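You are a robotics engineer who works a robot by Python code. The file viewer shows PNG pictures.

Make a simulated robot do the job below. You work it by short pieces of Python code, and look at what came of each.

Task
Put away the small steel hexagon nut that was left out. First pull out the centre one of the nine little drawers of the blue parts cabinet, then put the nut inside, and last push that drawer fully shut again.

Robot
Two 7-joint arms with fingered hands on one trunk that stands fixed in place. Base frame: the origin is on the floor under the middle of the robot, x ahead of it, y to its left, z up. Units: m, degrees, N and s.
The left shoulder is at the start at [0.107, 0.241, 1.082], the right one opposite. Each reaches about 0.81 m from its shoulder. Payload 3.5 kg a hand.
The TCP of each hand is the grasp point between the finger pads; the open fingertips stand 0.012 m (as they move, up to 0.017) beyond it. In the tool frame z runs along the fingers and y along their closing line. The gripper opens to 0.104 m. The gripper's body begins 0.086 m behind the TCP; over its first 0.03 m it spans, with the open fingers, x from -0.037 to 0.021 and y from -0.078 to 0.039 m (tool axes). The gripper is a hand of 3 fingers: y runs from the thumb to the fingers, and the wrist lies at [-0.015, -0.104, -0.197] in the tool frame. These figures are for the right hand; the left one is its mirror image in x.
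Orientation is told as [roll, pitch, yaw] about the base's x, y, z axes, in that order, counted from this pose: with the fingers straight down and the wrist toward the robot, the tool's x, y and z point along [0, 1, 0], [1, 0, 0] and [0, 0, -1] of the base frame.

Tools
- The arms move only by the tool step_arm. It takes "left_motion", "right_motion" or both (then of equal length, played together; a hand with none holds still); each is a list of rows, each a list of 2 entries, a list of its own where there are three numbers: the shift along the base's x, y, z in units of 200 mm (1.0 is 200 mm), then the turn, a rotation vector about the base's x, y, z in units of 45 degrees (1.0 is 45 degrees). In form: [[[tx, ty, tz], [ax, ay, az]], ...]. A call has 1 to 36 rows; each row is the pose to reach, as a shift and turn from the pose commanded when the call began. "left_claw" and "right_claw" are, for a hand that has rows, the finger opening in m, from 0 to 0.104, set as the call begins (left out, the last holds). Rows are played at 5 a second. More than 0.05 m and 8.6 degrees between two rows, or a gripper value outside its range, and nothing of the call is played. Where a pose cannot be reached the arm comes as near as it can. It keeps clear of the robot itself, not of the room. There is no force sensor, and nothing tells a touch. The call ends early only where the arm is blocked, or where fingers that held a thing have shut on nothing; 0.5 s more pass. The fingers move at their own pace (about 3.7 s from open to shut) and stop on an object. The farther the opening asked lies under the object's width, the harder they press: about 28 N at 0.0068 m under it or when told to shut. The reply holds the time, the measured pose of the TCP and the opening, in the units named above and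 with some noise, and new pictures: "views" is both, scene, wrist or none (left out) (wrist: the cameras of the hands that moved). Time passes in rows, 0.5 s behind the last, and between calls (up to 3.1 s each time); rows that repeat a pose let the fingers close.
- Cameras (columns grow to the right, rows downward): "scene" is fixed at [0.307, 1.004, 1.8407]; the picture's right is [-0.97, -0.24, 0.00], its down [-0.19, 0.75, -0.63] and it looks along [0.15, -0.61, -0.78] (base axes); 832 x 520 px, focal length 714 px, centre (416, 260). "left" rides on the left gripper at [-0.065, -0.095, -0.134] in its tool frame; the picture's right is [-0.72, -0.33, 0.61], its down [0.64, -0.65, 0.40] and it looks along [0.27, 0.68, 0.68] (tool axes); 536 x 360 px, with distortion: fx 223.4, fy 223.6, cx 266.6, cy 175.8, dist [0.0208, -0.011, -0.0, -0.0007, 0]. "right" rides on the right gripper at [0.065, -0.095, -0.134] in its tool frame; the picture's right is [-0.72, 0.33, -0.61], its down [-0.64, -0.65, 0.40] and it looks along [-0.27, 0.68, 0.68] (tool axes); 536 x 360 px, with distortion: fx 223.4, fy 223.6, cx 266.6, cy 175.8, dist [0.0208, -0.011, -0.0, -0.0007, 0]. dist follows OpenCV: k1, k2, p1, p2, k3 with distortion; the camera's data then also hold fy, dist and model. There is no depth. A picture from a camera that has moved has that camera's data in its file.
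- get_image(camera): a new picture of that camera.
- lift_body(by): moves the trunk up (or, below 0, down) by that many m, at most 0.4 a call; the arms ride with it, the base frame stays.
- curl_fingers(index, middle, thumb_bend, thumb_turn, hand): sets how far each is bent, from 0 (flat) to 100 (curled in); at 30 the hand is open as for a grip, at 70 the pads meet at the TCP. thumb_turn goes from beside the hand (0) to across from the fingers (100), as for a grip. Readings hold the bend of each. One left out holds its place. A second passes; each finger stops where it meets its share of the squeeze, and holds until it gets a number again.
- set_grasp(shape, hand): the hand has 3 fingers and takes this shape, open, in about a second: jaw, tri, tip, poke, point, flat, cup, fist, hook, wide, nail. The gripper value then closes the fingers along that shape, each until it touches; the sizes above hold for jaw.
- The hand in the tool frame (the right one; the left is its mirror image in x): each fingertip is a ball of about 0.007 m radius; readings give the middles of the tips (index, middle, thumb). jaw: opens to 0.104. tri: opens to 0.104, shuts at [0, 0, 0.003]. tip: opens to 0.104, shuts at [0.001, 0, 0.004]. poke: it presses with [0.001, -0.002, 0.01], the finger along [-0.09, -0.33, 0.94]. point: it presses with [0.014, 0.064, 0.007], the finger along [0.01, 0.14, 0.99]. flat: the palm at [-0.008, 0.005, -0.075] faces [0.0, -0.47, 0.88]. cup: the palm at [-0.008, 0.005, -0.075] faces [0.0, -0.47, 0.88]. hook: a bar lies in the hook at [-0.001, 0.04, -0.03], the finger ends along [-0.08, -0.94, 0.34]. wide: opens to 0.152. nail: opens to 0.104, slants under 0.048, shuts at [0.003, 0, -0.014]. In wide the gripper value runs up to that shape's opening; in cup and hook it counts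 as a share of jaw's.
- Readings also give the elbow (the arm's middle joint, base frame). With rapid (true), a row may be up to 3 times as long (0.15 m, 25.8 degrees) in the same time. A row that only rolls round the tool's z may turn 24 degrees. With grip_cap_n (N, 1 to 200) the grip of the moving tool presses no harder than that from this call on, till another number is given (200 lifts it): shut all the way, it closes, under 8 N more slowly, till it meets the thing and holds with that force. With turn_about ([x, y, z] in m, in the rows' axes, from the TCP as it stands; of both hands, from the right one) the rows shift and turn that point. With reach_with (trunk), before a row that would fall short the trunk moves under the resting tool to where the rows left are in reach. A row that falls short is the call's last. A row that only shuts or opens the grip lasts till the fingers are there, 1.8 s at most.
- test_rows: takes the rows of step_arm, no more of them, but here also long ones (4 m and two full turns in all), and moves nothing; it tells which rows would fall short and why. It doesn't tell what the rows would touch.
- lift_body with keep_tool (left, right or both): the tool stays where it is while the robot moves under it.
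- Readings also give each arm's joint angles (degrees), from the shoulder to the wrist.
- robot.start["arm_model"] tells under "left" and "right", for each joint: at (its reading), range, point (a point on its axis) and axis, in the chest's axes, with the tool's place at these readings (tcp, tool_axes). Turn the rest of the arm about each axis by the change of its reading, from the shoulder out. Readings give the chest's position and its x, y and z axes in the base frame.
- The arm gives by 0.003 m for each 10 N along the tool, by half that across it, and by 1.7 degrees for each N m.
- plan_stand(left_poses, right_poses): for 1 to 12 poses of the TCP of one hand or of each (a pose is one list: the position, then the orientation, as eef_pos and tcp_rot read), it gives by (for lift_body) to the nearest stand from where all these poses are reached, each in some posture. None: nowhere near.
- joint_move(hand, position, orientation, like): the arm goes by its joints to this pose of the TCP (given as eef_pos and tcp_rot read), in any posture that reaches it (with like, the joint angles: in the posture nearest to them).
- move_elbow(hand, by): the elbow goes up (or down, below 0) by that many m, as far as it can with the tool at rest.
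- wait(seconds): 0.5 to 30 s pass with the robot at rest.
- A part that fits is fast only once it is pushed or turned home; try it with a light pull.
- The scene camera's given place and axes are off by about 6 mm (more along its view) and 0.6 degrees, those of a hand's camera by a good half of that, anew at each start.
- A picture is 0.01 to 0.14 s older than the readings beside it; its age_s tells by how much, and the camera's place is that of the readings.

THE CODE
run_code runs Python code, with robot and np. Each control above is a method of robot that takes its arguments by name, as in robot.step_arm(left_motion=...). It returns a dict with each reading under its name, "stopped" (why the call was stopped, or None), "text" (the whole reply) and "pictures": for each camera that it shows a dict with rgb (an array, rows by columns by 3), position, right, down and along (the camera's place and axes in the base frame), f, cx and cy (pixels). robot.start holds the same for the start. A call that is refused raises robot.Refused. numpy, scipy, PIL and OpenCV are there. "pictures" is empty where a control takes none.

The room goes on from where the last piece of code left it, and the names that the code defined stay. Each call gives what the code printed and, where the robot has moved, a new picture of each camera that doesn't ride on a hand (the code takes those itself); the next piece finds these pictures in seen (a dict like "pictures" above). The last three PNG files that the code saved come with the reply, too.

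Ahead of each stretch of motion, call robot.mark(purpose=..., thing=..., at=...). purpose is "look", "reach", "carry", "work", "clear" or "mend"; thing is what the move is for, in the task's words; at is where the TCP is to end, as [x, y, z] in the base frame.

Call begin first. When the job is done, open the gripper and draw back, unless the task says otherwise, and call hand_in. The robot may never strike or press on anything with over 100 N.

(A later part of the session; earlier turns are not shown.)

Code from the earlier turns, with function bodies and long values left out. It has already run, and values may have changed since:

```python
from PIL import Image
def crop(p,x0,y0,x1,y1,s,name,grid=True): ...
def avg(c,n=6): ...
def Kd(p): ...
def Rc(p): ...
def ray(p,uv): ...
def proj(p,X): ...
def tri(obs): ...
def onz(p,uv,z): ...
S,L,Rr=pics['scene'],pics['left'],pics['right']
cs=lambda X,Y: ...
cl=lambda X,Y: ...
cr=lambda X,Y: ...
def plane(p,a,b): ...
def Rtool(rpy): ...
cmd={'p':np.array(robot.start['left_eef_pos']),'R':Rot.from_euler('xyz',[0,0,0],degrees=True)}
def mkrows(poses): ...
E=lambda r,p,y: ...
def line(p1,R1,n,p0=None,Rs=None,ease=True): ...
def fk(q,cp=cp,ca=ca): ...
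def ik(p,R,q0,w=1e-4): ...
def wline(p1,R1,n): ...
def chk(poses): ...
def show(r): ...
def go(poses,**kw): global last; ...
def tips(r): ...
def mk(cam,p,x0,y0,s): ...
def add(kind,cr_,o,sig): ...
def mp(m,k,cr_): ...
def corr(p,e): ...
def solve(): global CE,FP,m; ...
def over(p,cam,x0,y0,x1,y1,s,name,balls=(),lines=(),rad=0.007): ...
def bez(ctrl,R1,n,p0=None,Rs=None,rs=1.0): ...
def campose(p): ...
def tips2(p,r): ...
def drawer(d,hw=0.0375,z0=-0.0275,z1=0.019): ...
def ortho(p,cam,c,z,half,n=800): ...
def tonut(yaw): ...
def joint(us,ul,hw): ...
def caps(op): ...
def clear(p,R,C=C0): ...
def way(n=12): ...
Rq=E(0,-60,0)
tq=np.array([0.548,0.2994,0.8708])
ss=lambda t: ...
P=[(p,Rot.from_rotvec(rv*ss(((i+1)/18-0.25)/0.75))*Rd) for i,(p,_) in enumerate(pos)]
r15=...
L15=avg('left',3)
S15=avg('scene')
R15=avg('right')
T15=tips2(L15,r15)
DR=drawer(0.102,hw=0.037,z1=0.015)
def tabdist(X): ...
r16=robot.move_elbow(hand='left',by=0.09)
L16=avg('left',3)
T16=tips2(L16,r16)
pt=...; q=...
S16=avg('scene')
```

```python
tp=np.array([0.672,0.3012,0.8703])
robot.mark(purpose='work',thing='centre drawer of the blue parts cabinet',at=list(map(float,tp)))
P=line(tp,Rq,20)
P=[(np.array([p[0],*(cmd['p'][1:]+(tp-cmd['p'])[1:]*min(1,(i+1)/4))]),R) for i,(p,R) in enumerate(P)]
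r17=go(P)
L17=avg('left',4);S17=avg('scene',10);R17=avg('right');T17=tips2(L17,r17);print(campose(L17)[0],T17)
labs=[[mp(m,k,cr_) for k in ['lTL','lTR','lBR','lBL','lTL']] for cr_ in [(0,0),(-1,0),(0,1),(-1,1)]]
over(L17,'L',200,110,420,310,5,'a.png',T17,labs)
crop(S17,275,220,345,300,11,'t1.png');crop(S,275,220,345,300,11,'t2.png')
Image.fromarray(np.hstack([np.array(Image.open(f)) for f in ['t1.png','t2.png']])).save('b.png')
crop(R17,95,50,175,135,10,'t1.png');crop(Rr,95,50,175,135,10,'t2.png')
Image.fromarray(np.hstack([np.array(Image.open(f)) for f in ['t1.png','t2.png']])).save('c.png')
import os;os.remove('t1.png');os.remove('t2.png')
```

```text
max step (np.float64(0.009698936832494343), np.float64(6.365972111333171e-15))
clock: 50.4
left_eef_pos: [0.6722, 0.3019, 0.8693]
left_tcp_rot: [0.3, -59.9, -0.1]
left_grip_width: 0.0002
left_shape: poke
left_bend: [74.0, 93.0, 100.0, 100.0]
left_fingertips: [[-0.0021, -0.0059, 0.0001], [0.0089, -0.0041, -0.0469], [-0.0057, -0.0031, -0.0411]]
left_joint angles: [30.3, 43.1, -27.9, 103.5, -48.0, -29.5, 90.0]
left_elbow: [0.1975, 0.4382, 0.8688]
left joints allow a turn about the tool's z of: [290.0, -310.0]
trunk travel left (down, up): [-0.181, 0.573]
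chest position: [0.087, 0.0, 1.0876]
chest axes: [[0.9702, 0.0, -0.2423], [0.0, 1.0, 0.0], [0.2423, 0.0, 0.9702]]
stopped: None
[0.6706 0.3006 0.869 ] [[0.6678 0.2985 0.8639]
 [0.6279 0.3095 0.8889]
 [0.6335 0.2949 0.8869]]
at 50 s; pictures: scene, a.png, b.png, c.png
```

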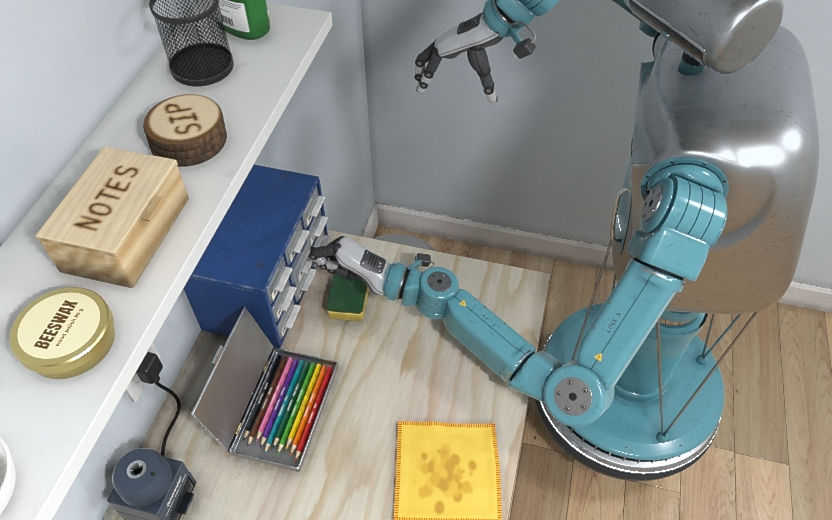

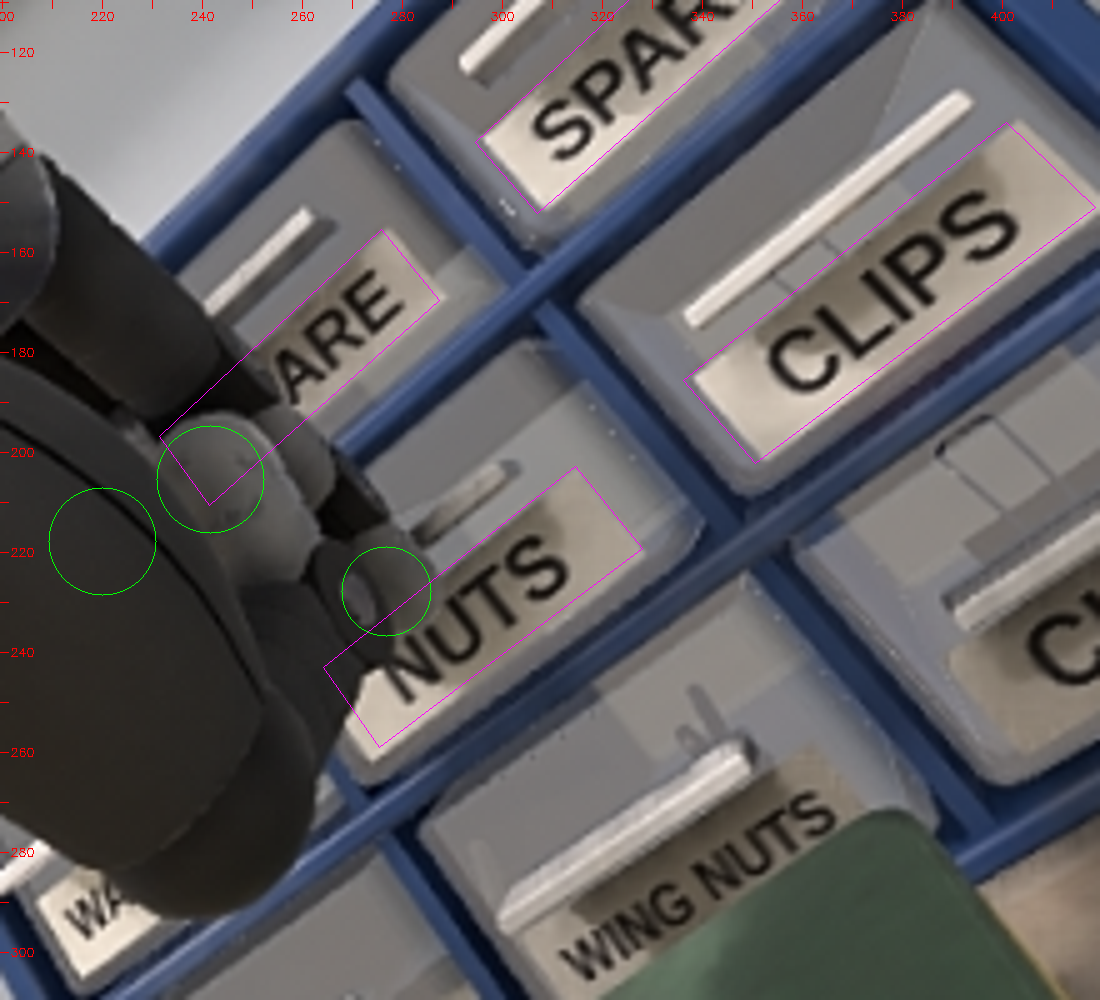

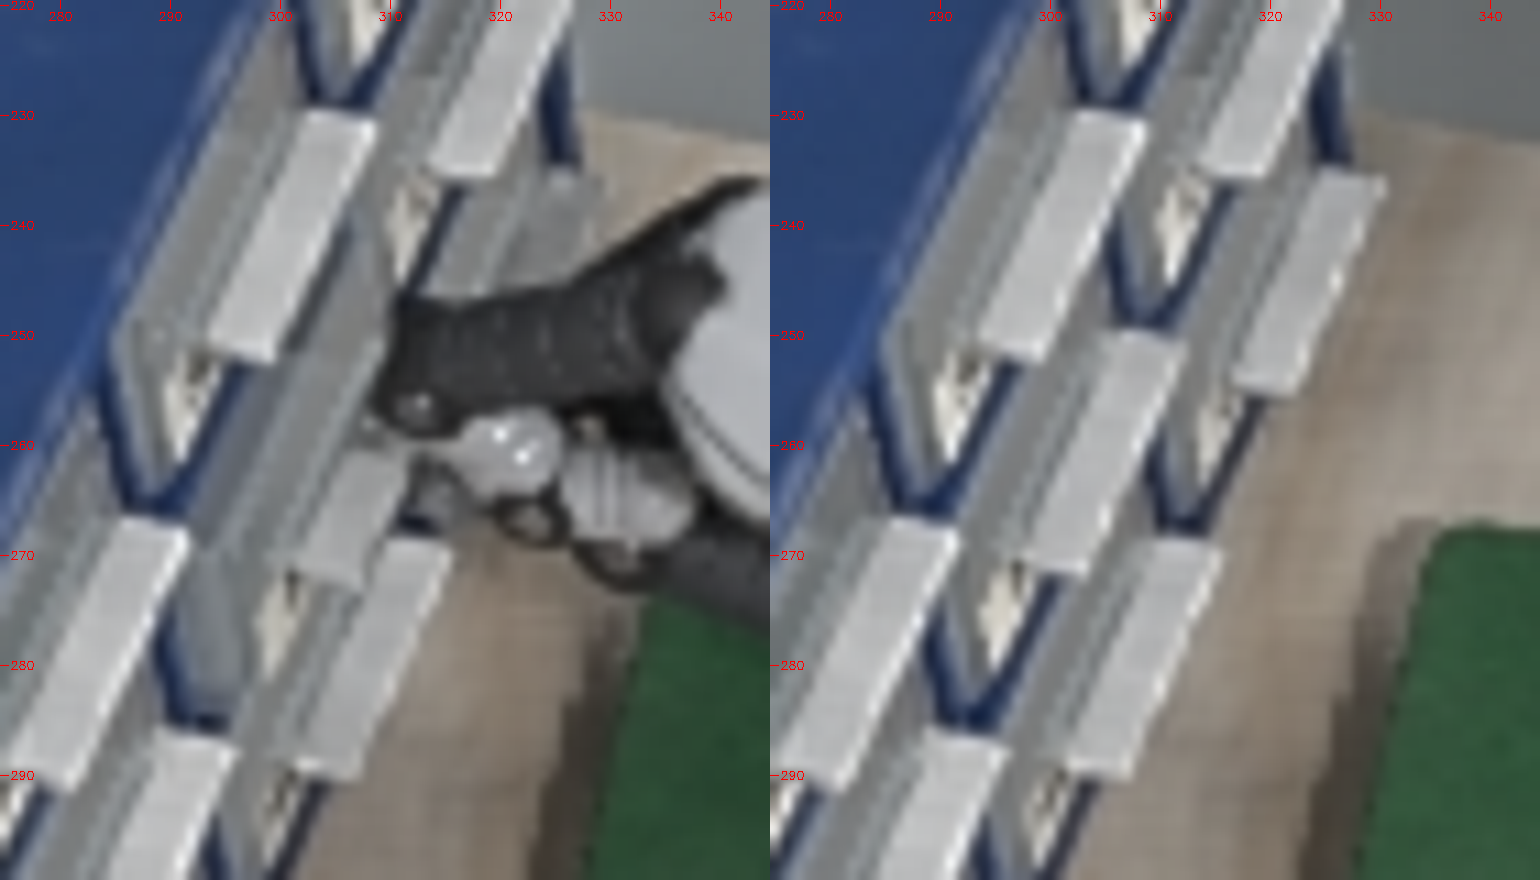

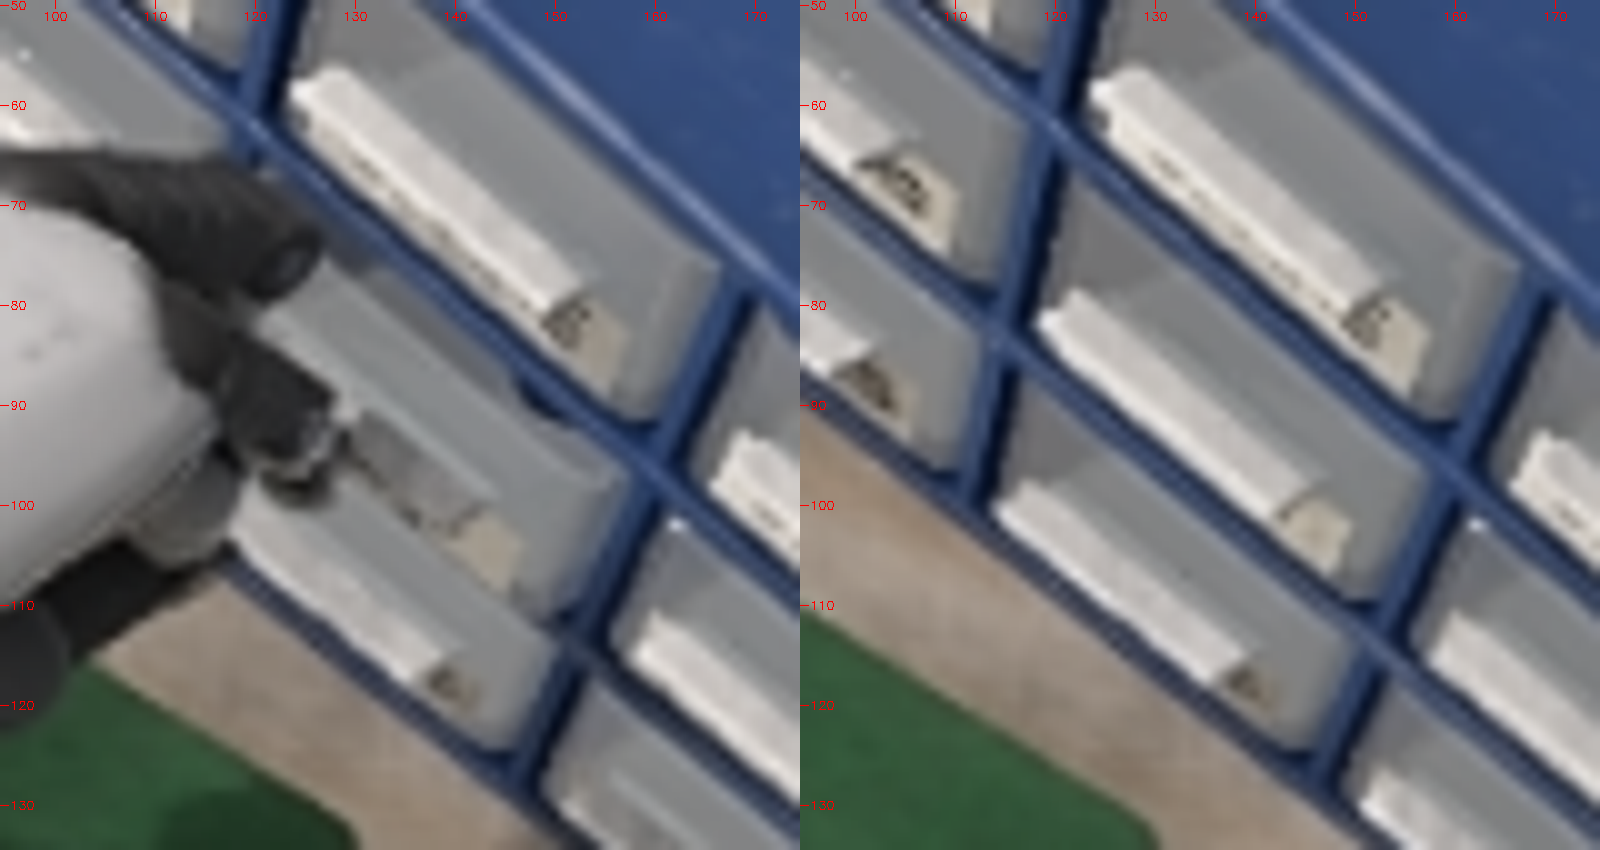

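```python
tp=np.array([0.6808,0.3012,0.8708]);Rq2=E(0,-65,0)
robot.mark(purpose='work',thing='centre drawer of the blue parts cabinet',at=list(map(float,tp)))
r18=go(line(tp,Rq2,5))
def compare():
    Sx=avg('scene',10);Rx=avg('right')
    for (A,B,box,s,nm) in [(Sx,S,(275,220,345,300),11,'b.png'),(Rx,Rr,(95,50,175,135),10,'c.png')]:
        ims=[]
        for p in (A,B): crop(p,*box,s,nm);ims.append(np.array(Image.open(nm)))
        Image.fromarray(np.hstack(ims)).save(nm)
    return Sx,Rx
L18=avg('left',4);T18=tips2(L18,r18);print(campose(L18)[0],T18)
over(L18,'L',200,110,420,310,5,'a.png',T18,labs)
S18,R18=compare()
```

```text
max step (np.float64(0.002723735459530787), np.float64(1.545084971874738))
clock: 51.9
left_eef_pos: [0.6783, 0.3008, 0.8692]
left_tcp_rot: [0.3, -65.1, -0.3]
left_grip_width: 0.0002
left_shape: poke
left_bend: [73.0, 93.0, 100.0, 100.0]
left_fingertips: [[-0.0028, -0.0057, 0.0013], [0.0089, -0.0041, -0.0469], [-0.0057, -0.0031, -0.0411]]
left_joint angles: [28.2, 37.2, -23.3, 98.9, -65.2, -24.2, 100.9]
left_elbow: [0.1949, 0.4131, 0.8479]
left joints allow a turn about the tool's z of: [110.0, -310.0]
trunk travel left (down, up): [-0.181, 0.573]
chest position: [0.0865, 0.0001, 1.0876]
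chest axes: [[0.9703, 0.0, -0.2419], [0.0, 1.0, -0.0001], [0.2419, 0.0001, 0.9703]]
stopped: None
[0.6779 0.3011 0.8688] [[0.6767 0.2983 0.8631]
 [0.6337 0.3101 0.8849]
 [0.6393 0.2955 0.8834]]
at 52 s; pictures: scene, a.png, b.png, c.png
```

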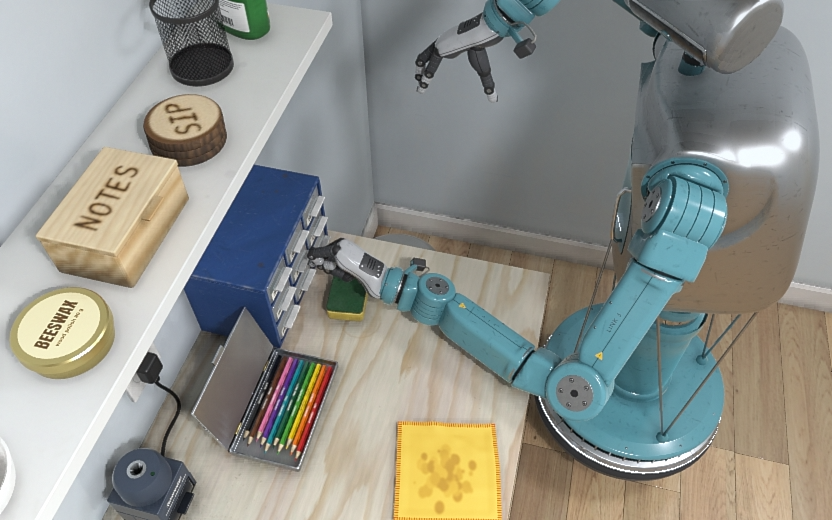

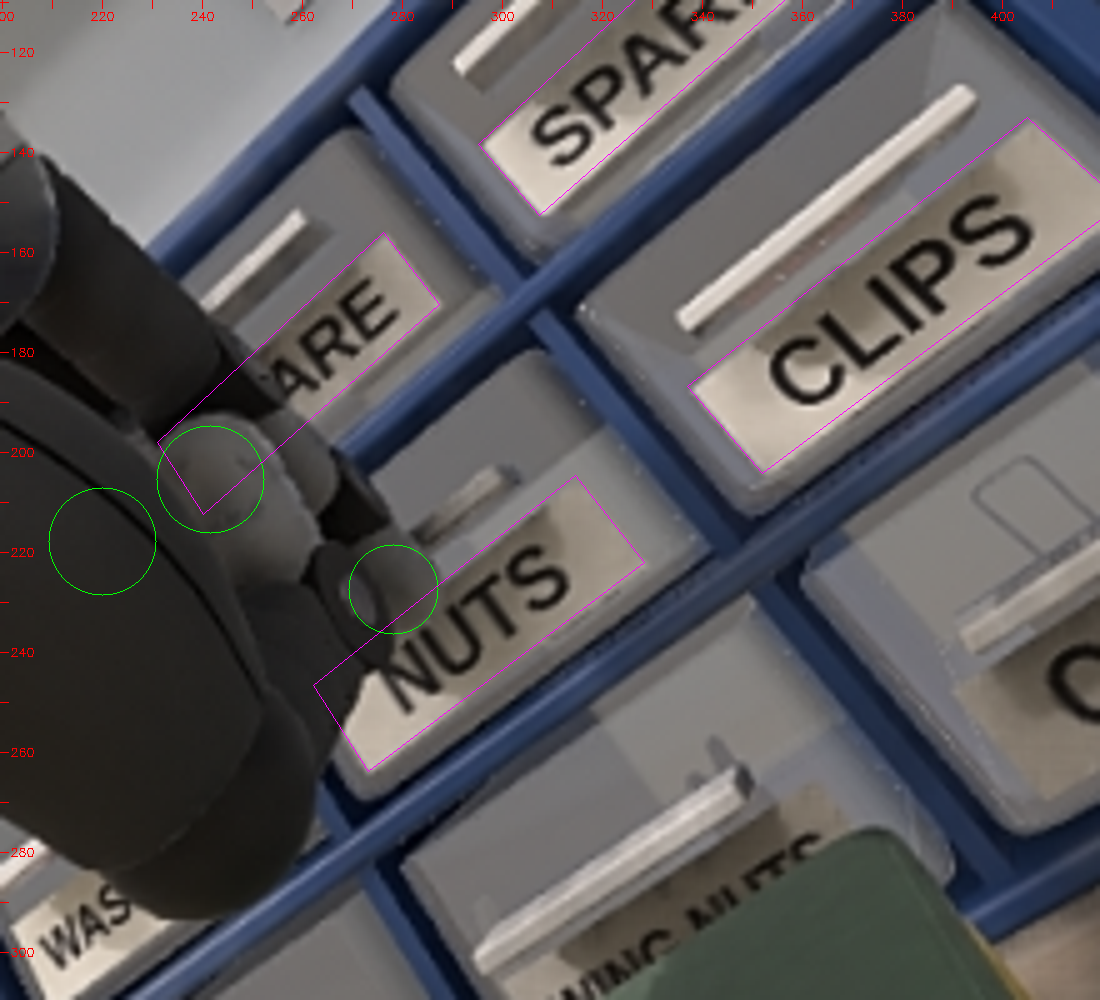

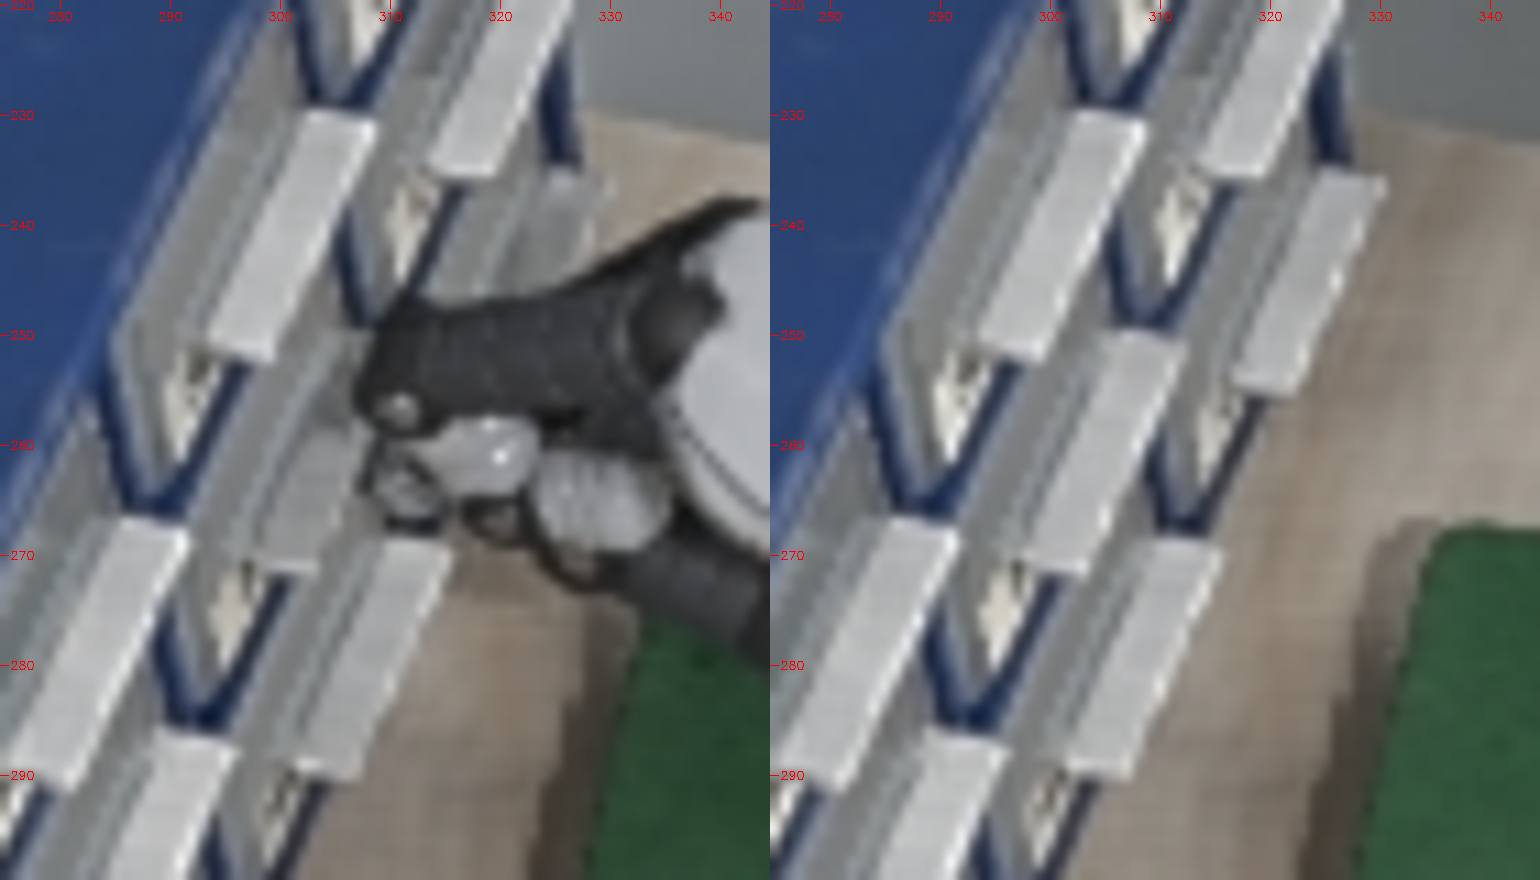

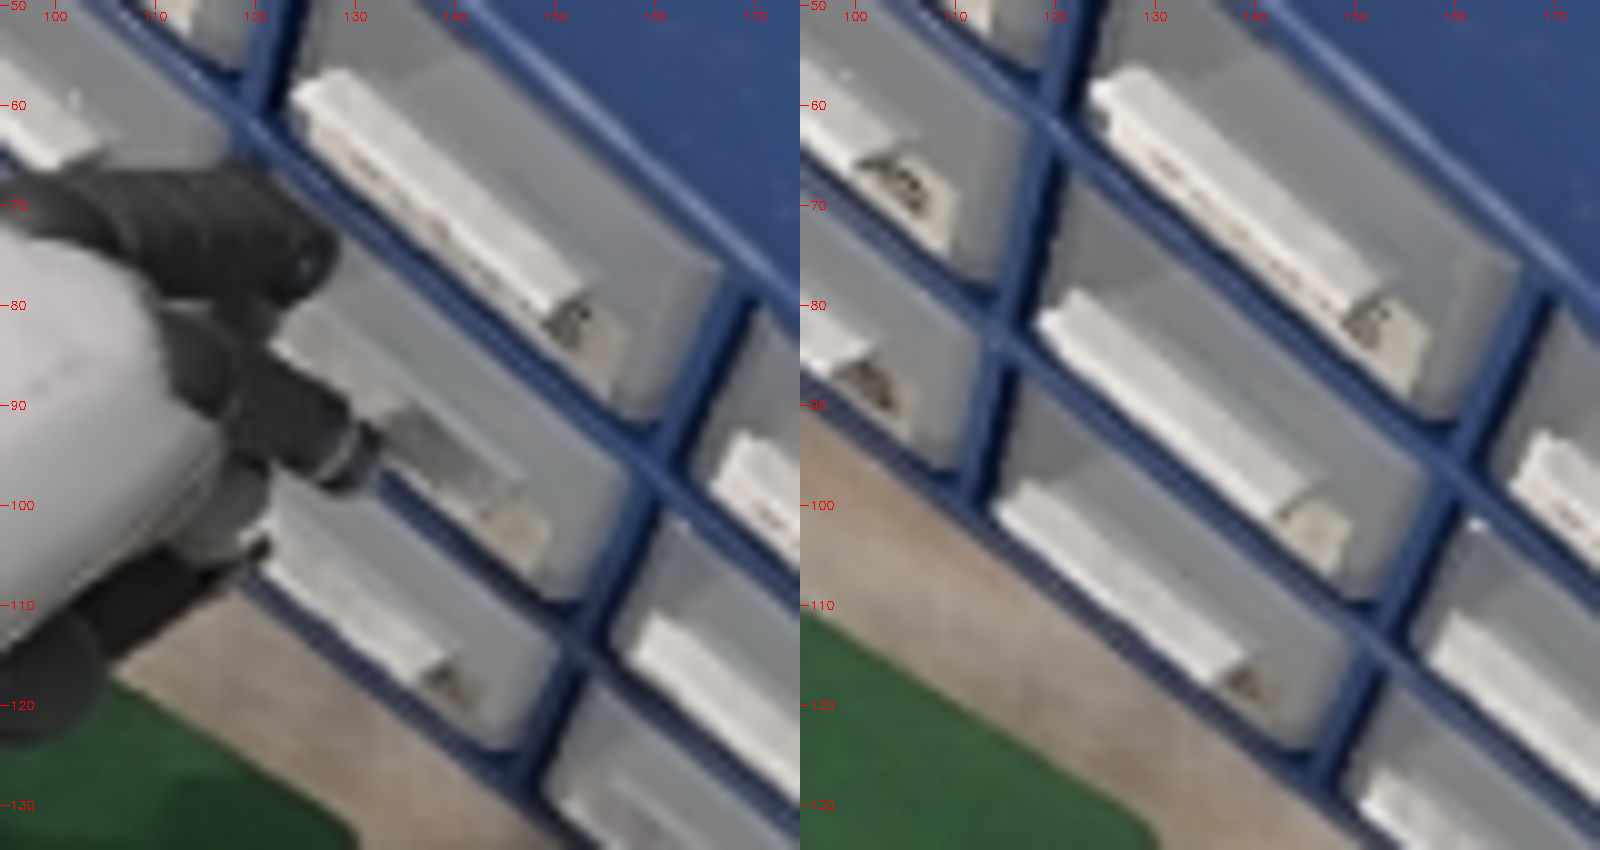

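```python
te=[0.54,0.32,0.99]
P=bez([[0.62,0.3012,0.878],[0.56,0.31,0.93],te],E(0,-35,0),12)
robot.mark(purpose='clear',thing='centre drawer of the blue parts cabinet',at=te)
r19=go(P)
r19=robot.set_grasp(shape='jaw',hand='left');show(r19)
S19,R19=compare()
d=np.abs(S19['rgb'].astype(int)-S['rgb']).clip(0,80)*3
Image.fromarray(np.vstack([S19['rgb'],d.astype('uint8')])).save('a.png')
```

```text
max step (np.float64(0.025185420212421972), np.float64(3.8822856765378204))
clock: 54.8
left_eef_pos: [0.5393, 0.3196, 0.9924]
left_tcp_rot: [-0.3, -34.9, 0.1]
left_grip_width: 0.0002
left_shape: poke
left_bend: [71.0, 93.0, 100.0, 100.0]
left_fingertips: [[-0.0019, 0.0004, 0.003], [0.0089, -0.0041, -0.0469], [-0.0057, -0.0031, -0.0411]]
left_joint angles: [41.9, 82.9, -22.0, 140.3, 27.9, -58.9, 67.8]
left_elbow: [0.1544, 0.5391, 1.0515]
left joints allow a turn about the tool's z of: [30.0, -50.0]
trunk travel left (down, up): [-0.181, 0.573]
chest position: [0.0877, -0.0007, 1.0862]
chest axes: [[0.9699, 0.0, -0.2435], [0.0, 1.0, 0.0], [0.2435, 0.0, 0.9699]]
stopped: None
stopped None
clock 55.7
left_eef_pos [0.5394, 0.3195, 0.9921]
left_tcp_rot [-0.3, -34.9, 0.2]
left_grip_width 0.0966
left_shape jaw
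left_bend [32.0, 33.0, 33.0, 98.0]
left_fingertips [[-0.0068, 0.0549, 0.0043], [0.0111, 0.0557, 0.0034], [-0.0004, -0.0557, 0.0029]]
left_joint angles [41.9, 82.9, -22.0, 140.2, 27.8, -58.9, 67.8]
left_elbow [0.1544, 0.5391, 1.0515]
chest position [0.0876, -0.0007, 1.0862]
at 59 s; pictures: scene, b.png, c.png, a.png
```

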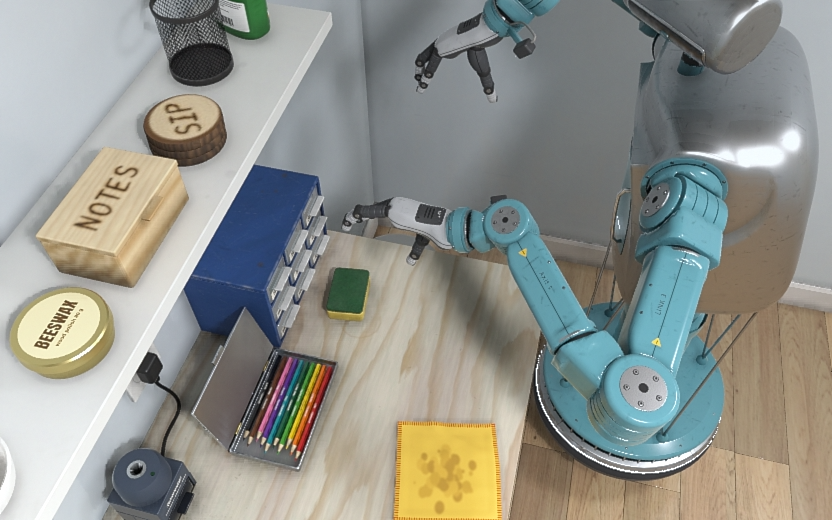

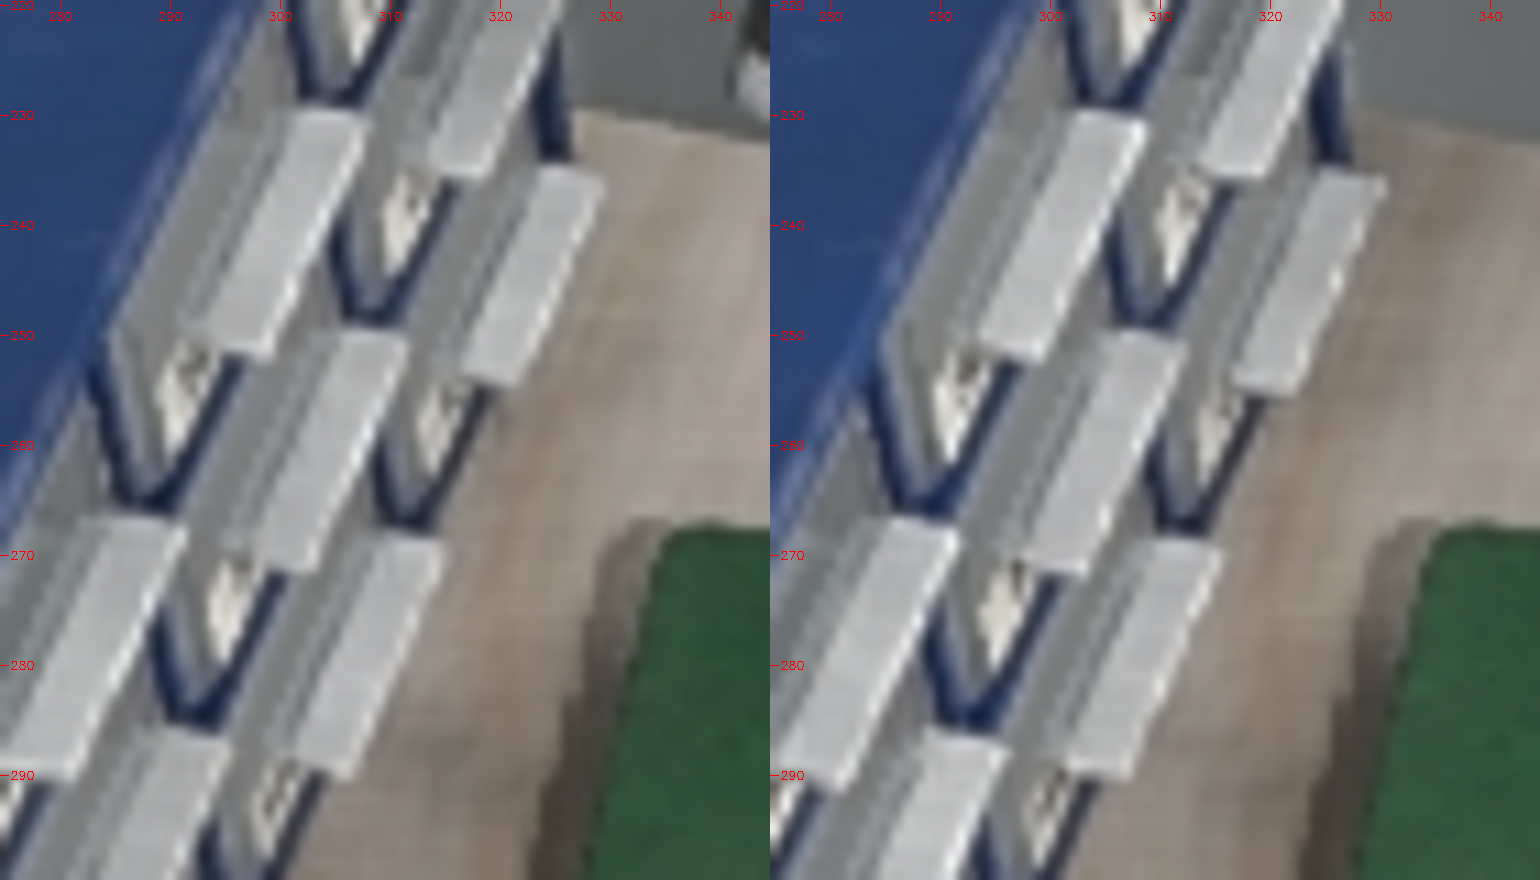

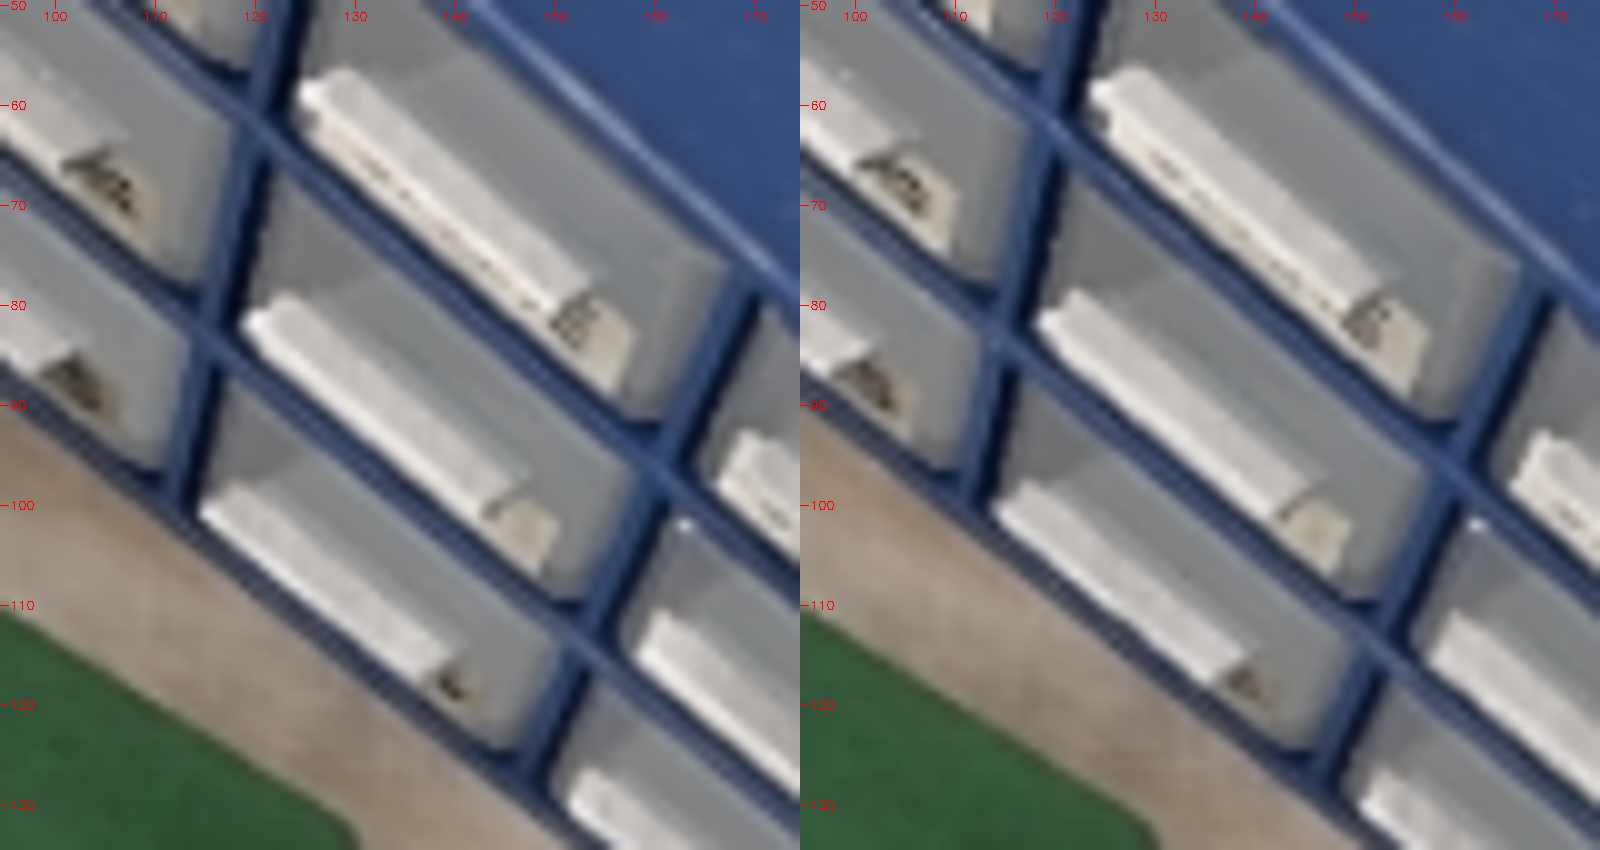

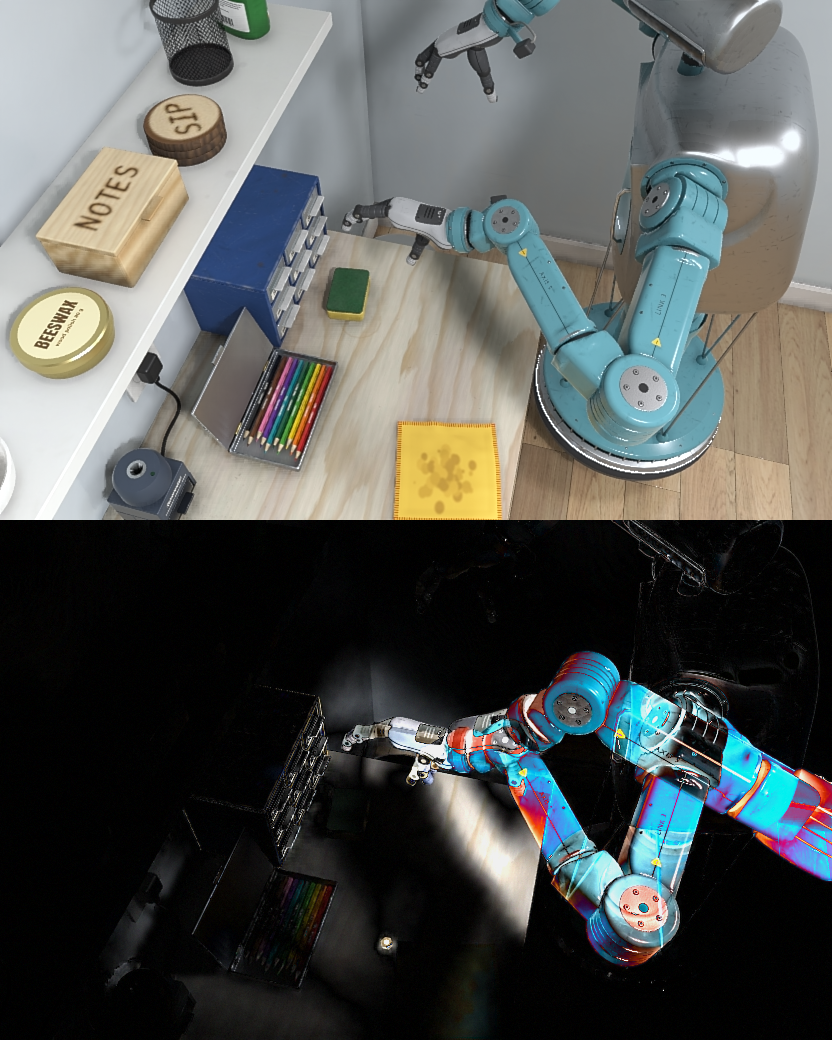

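Request:
hand_in()

```text
Handed in.
```

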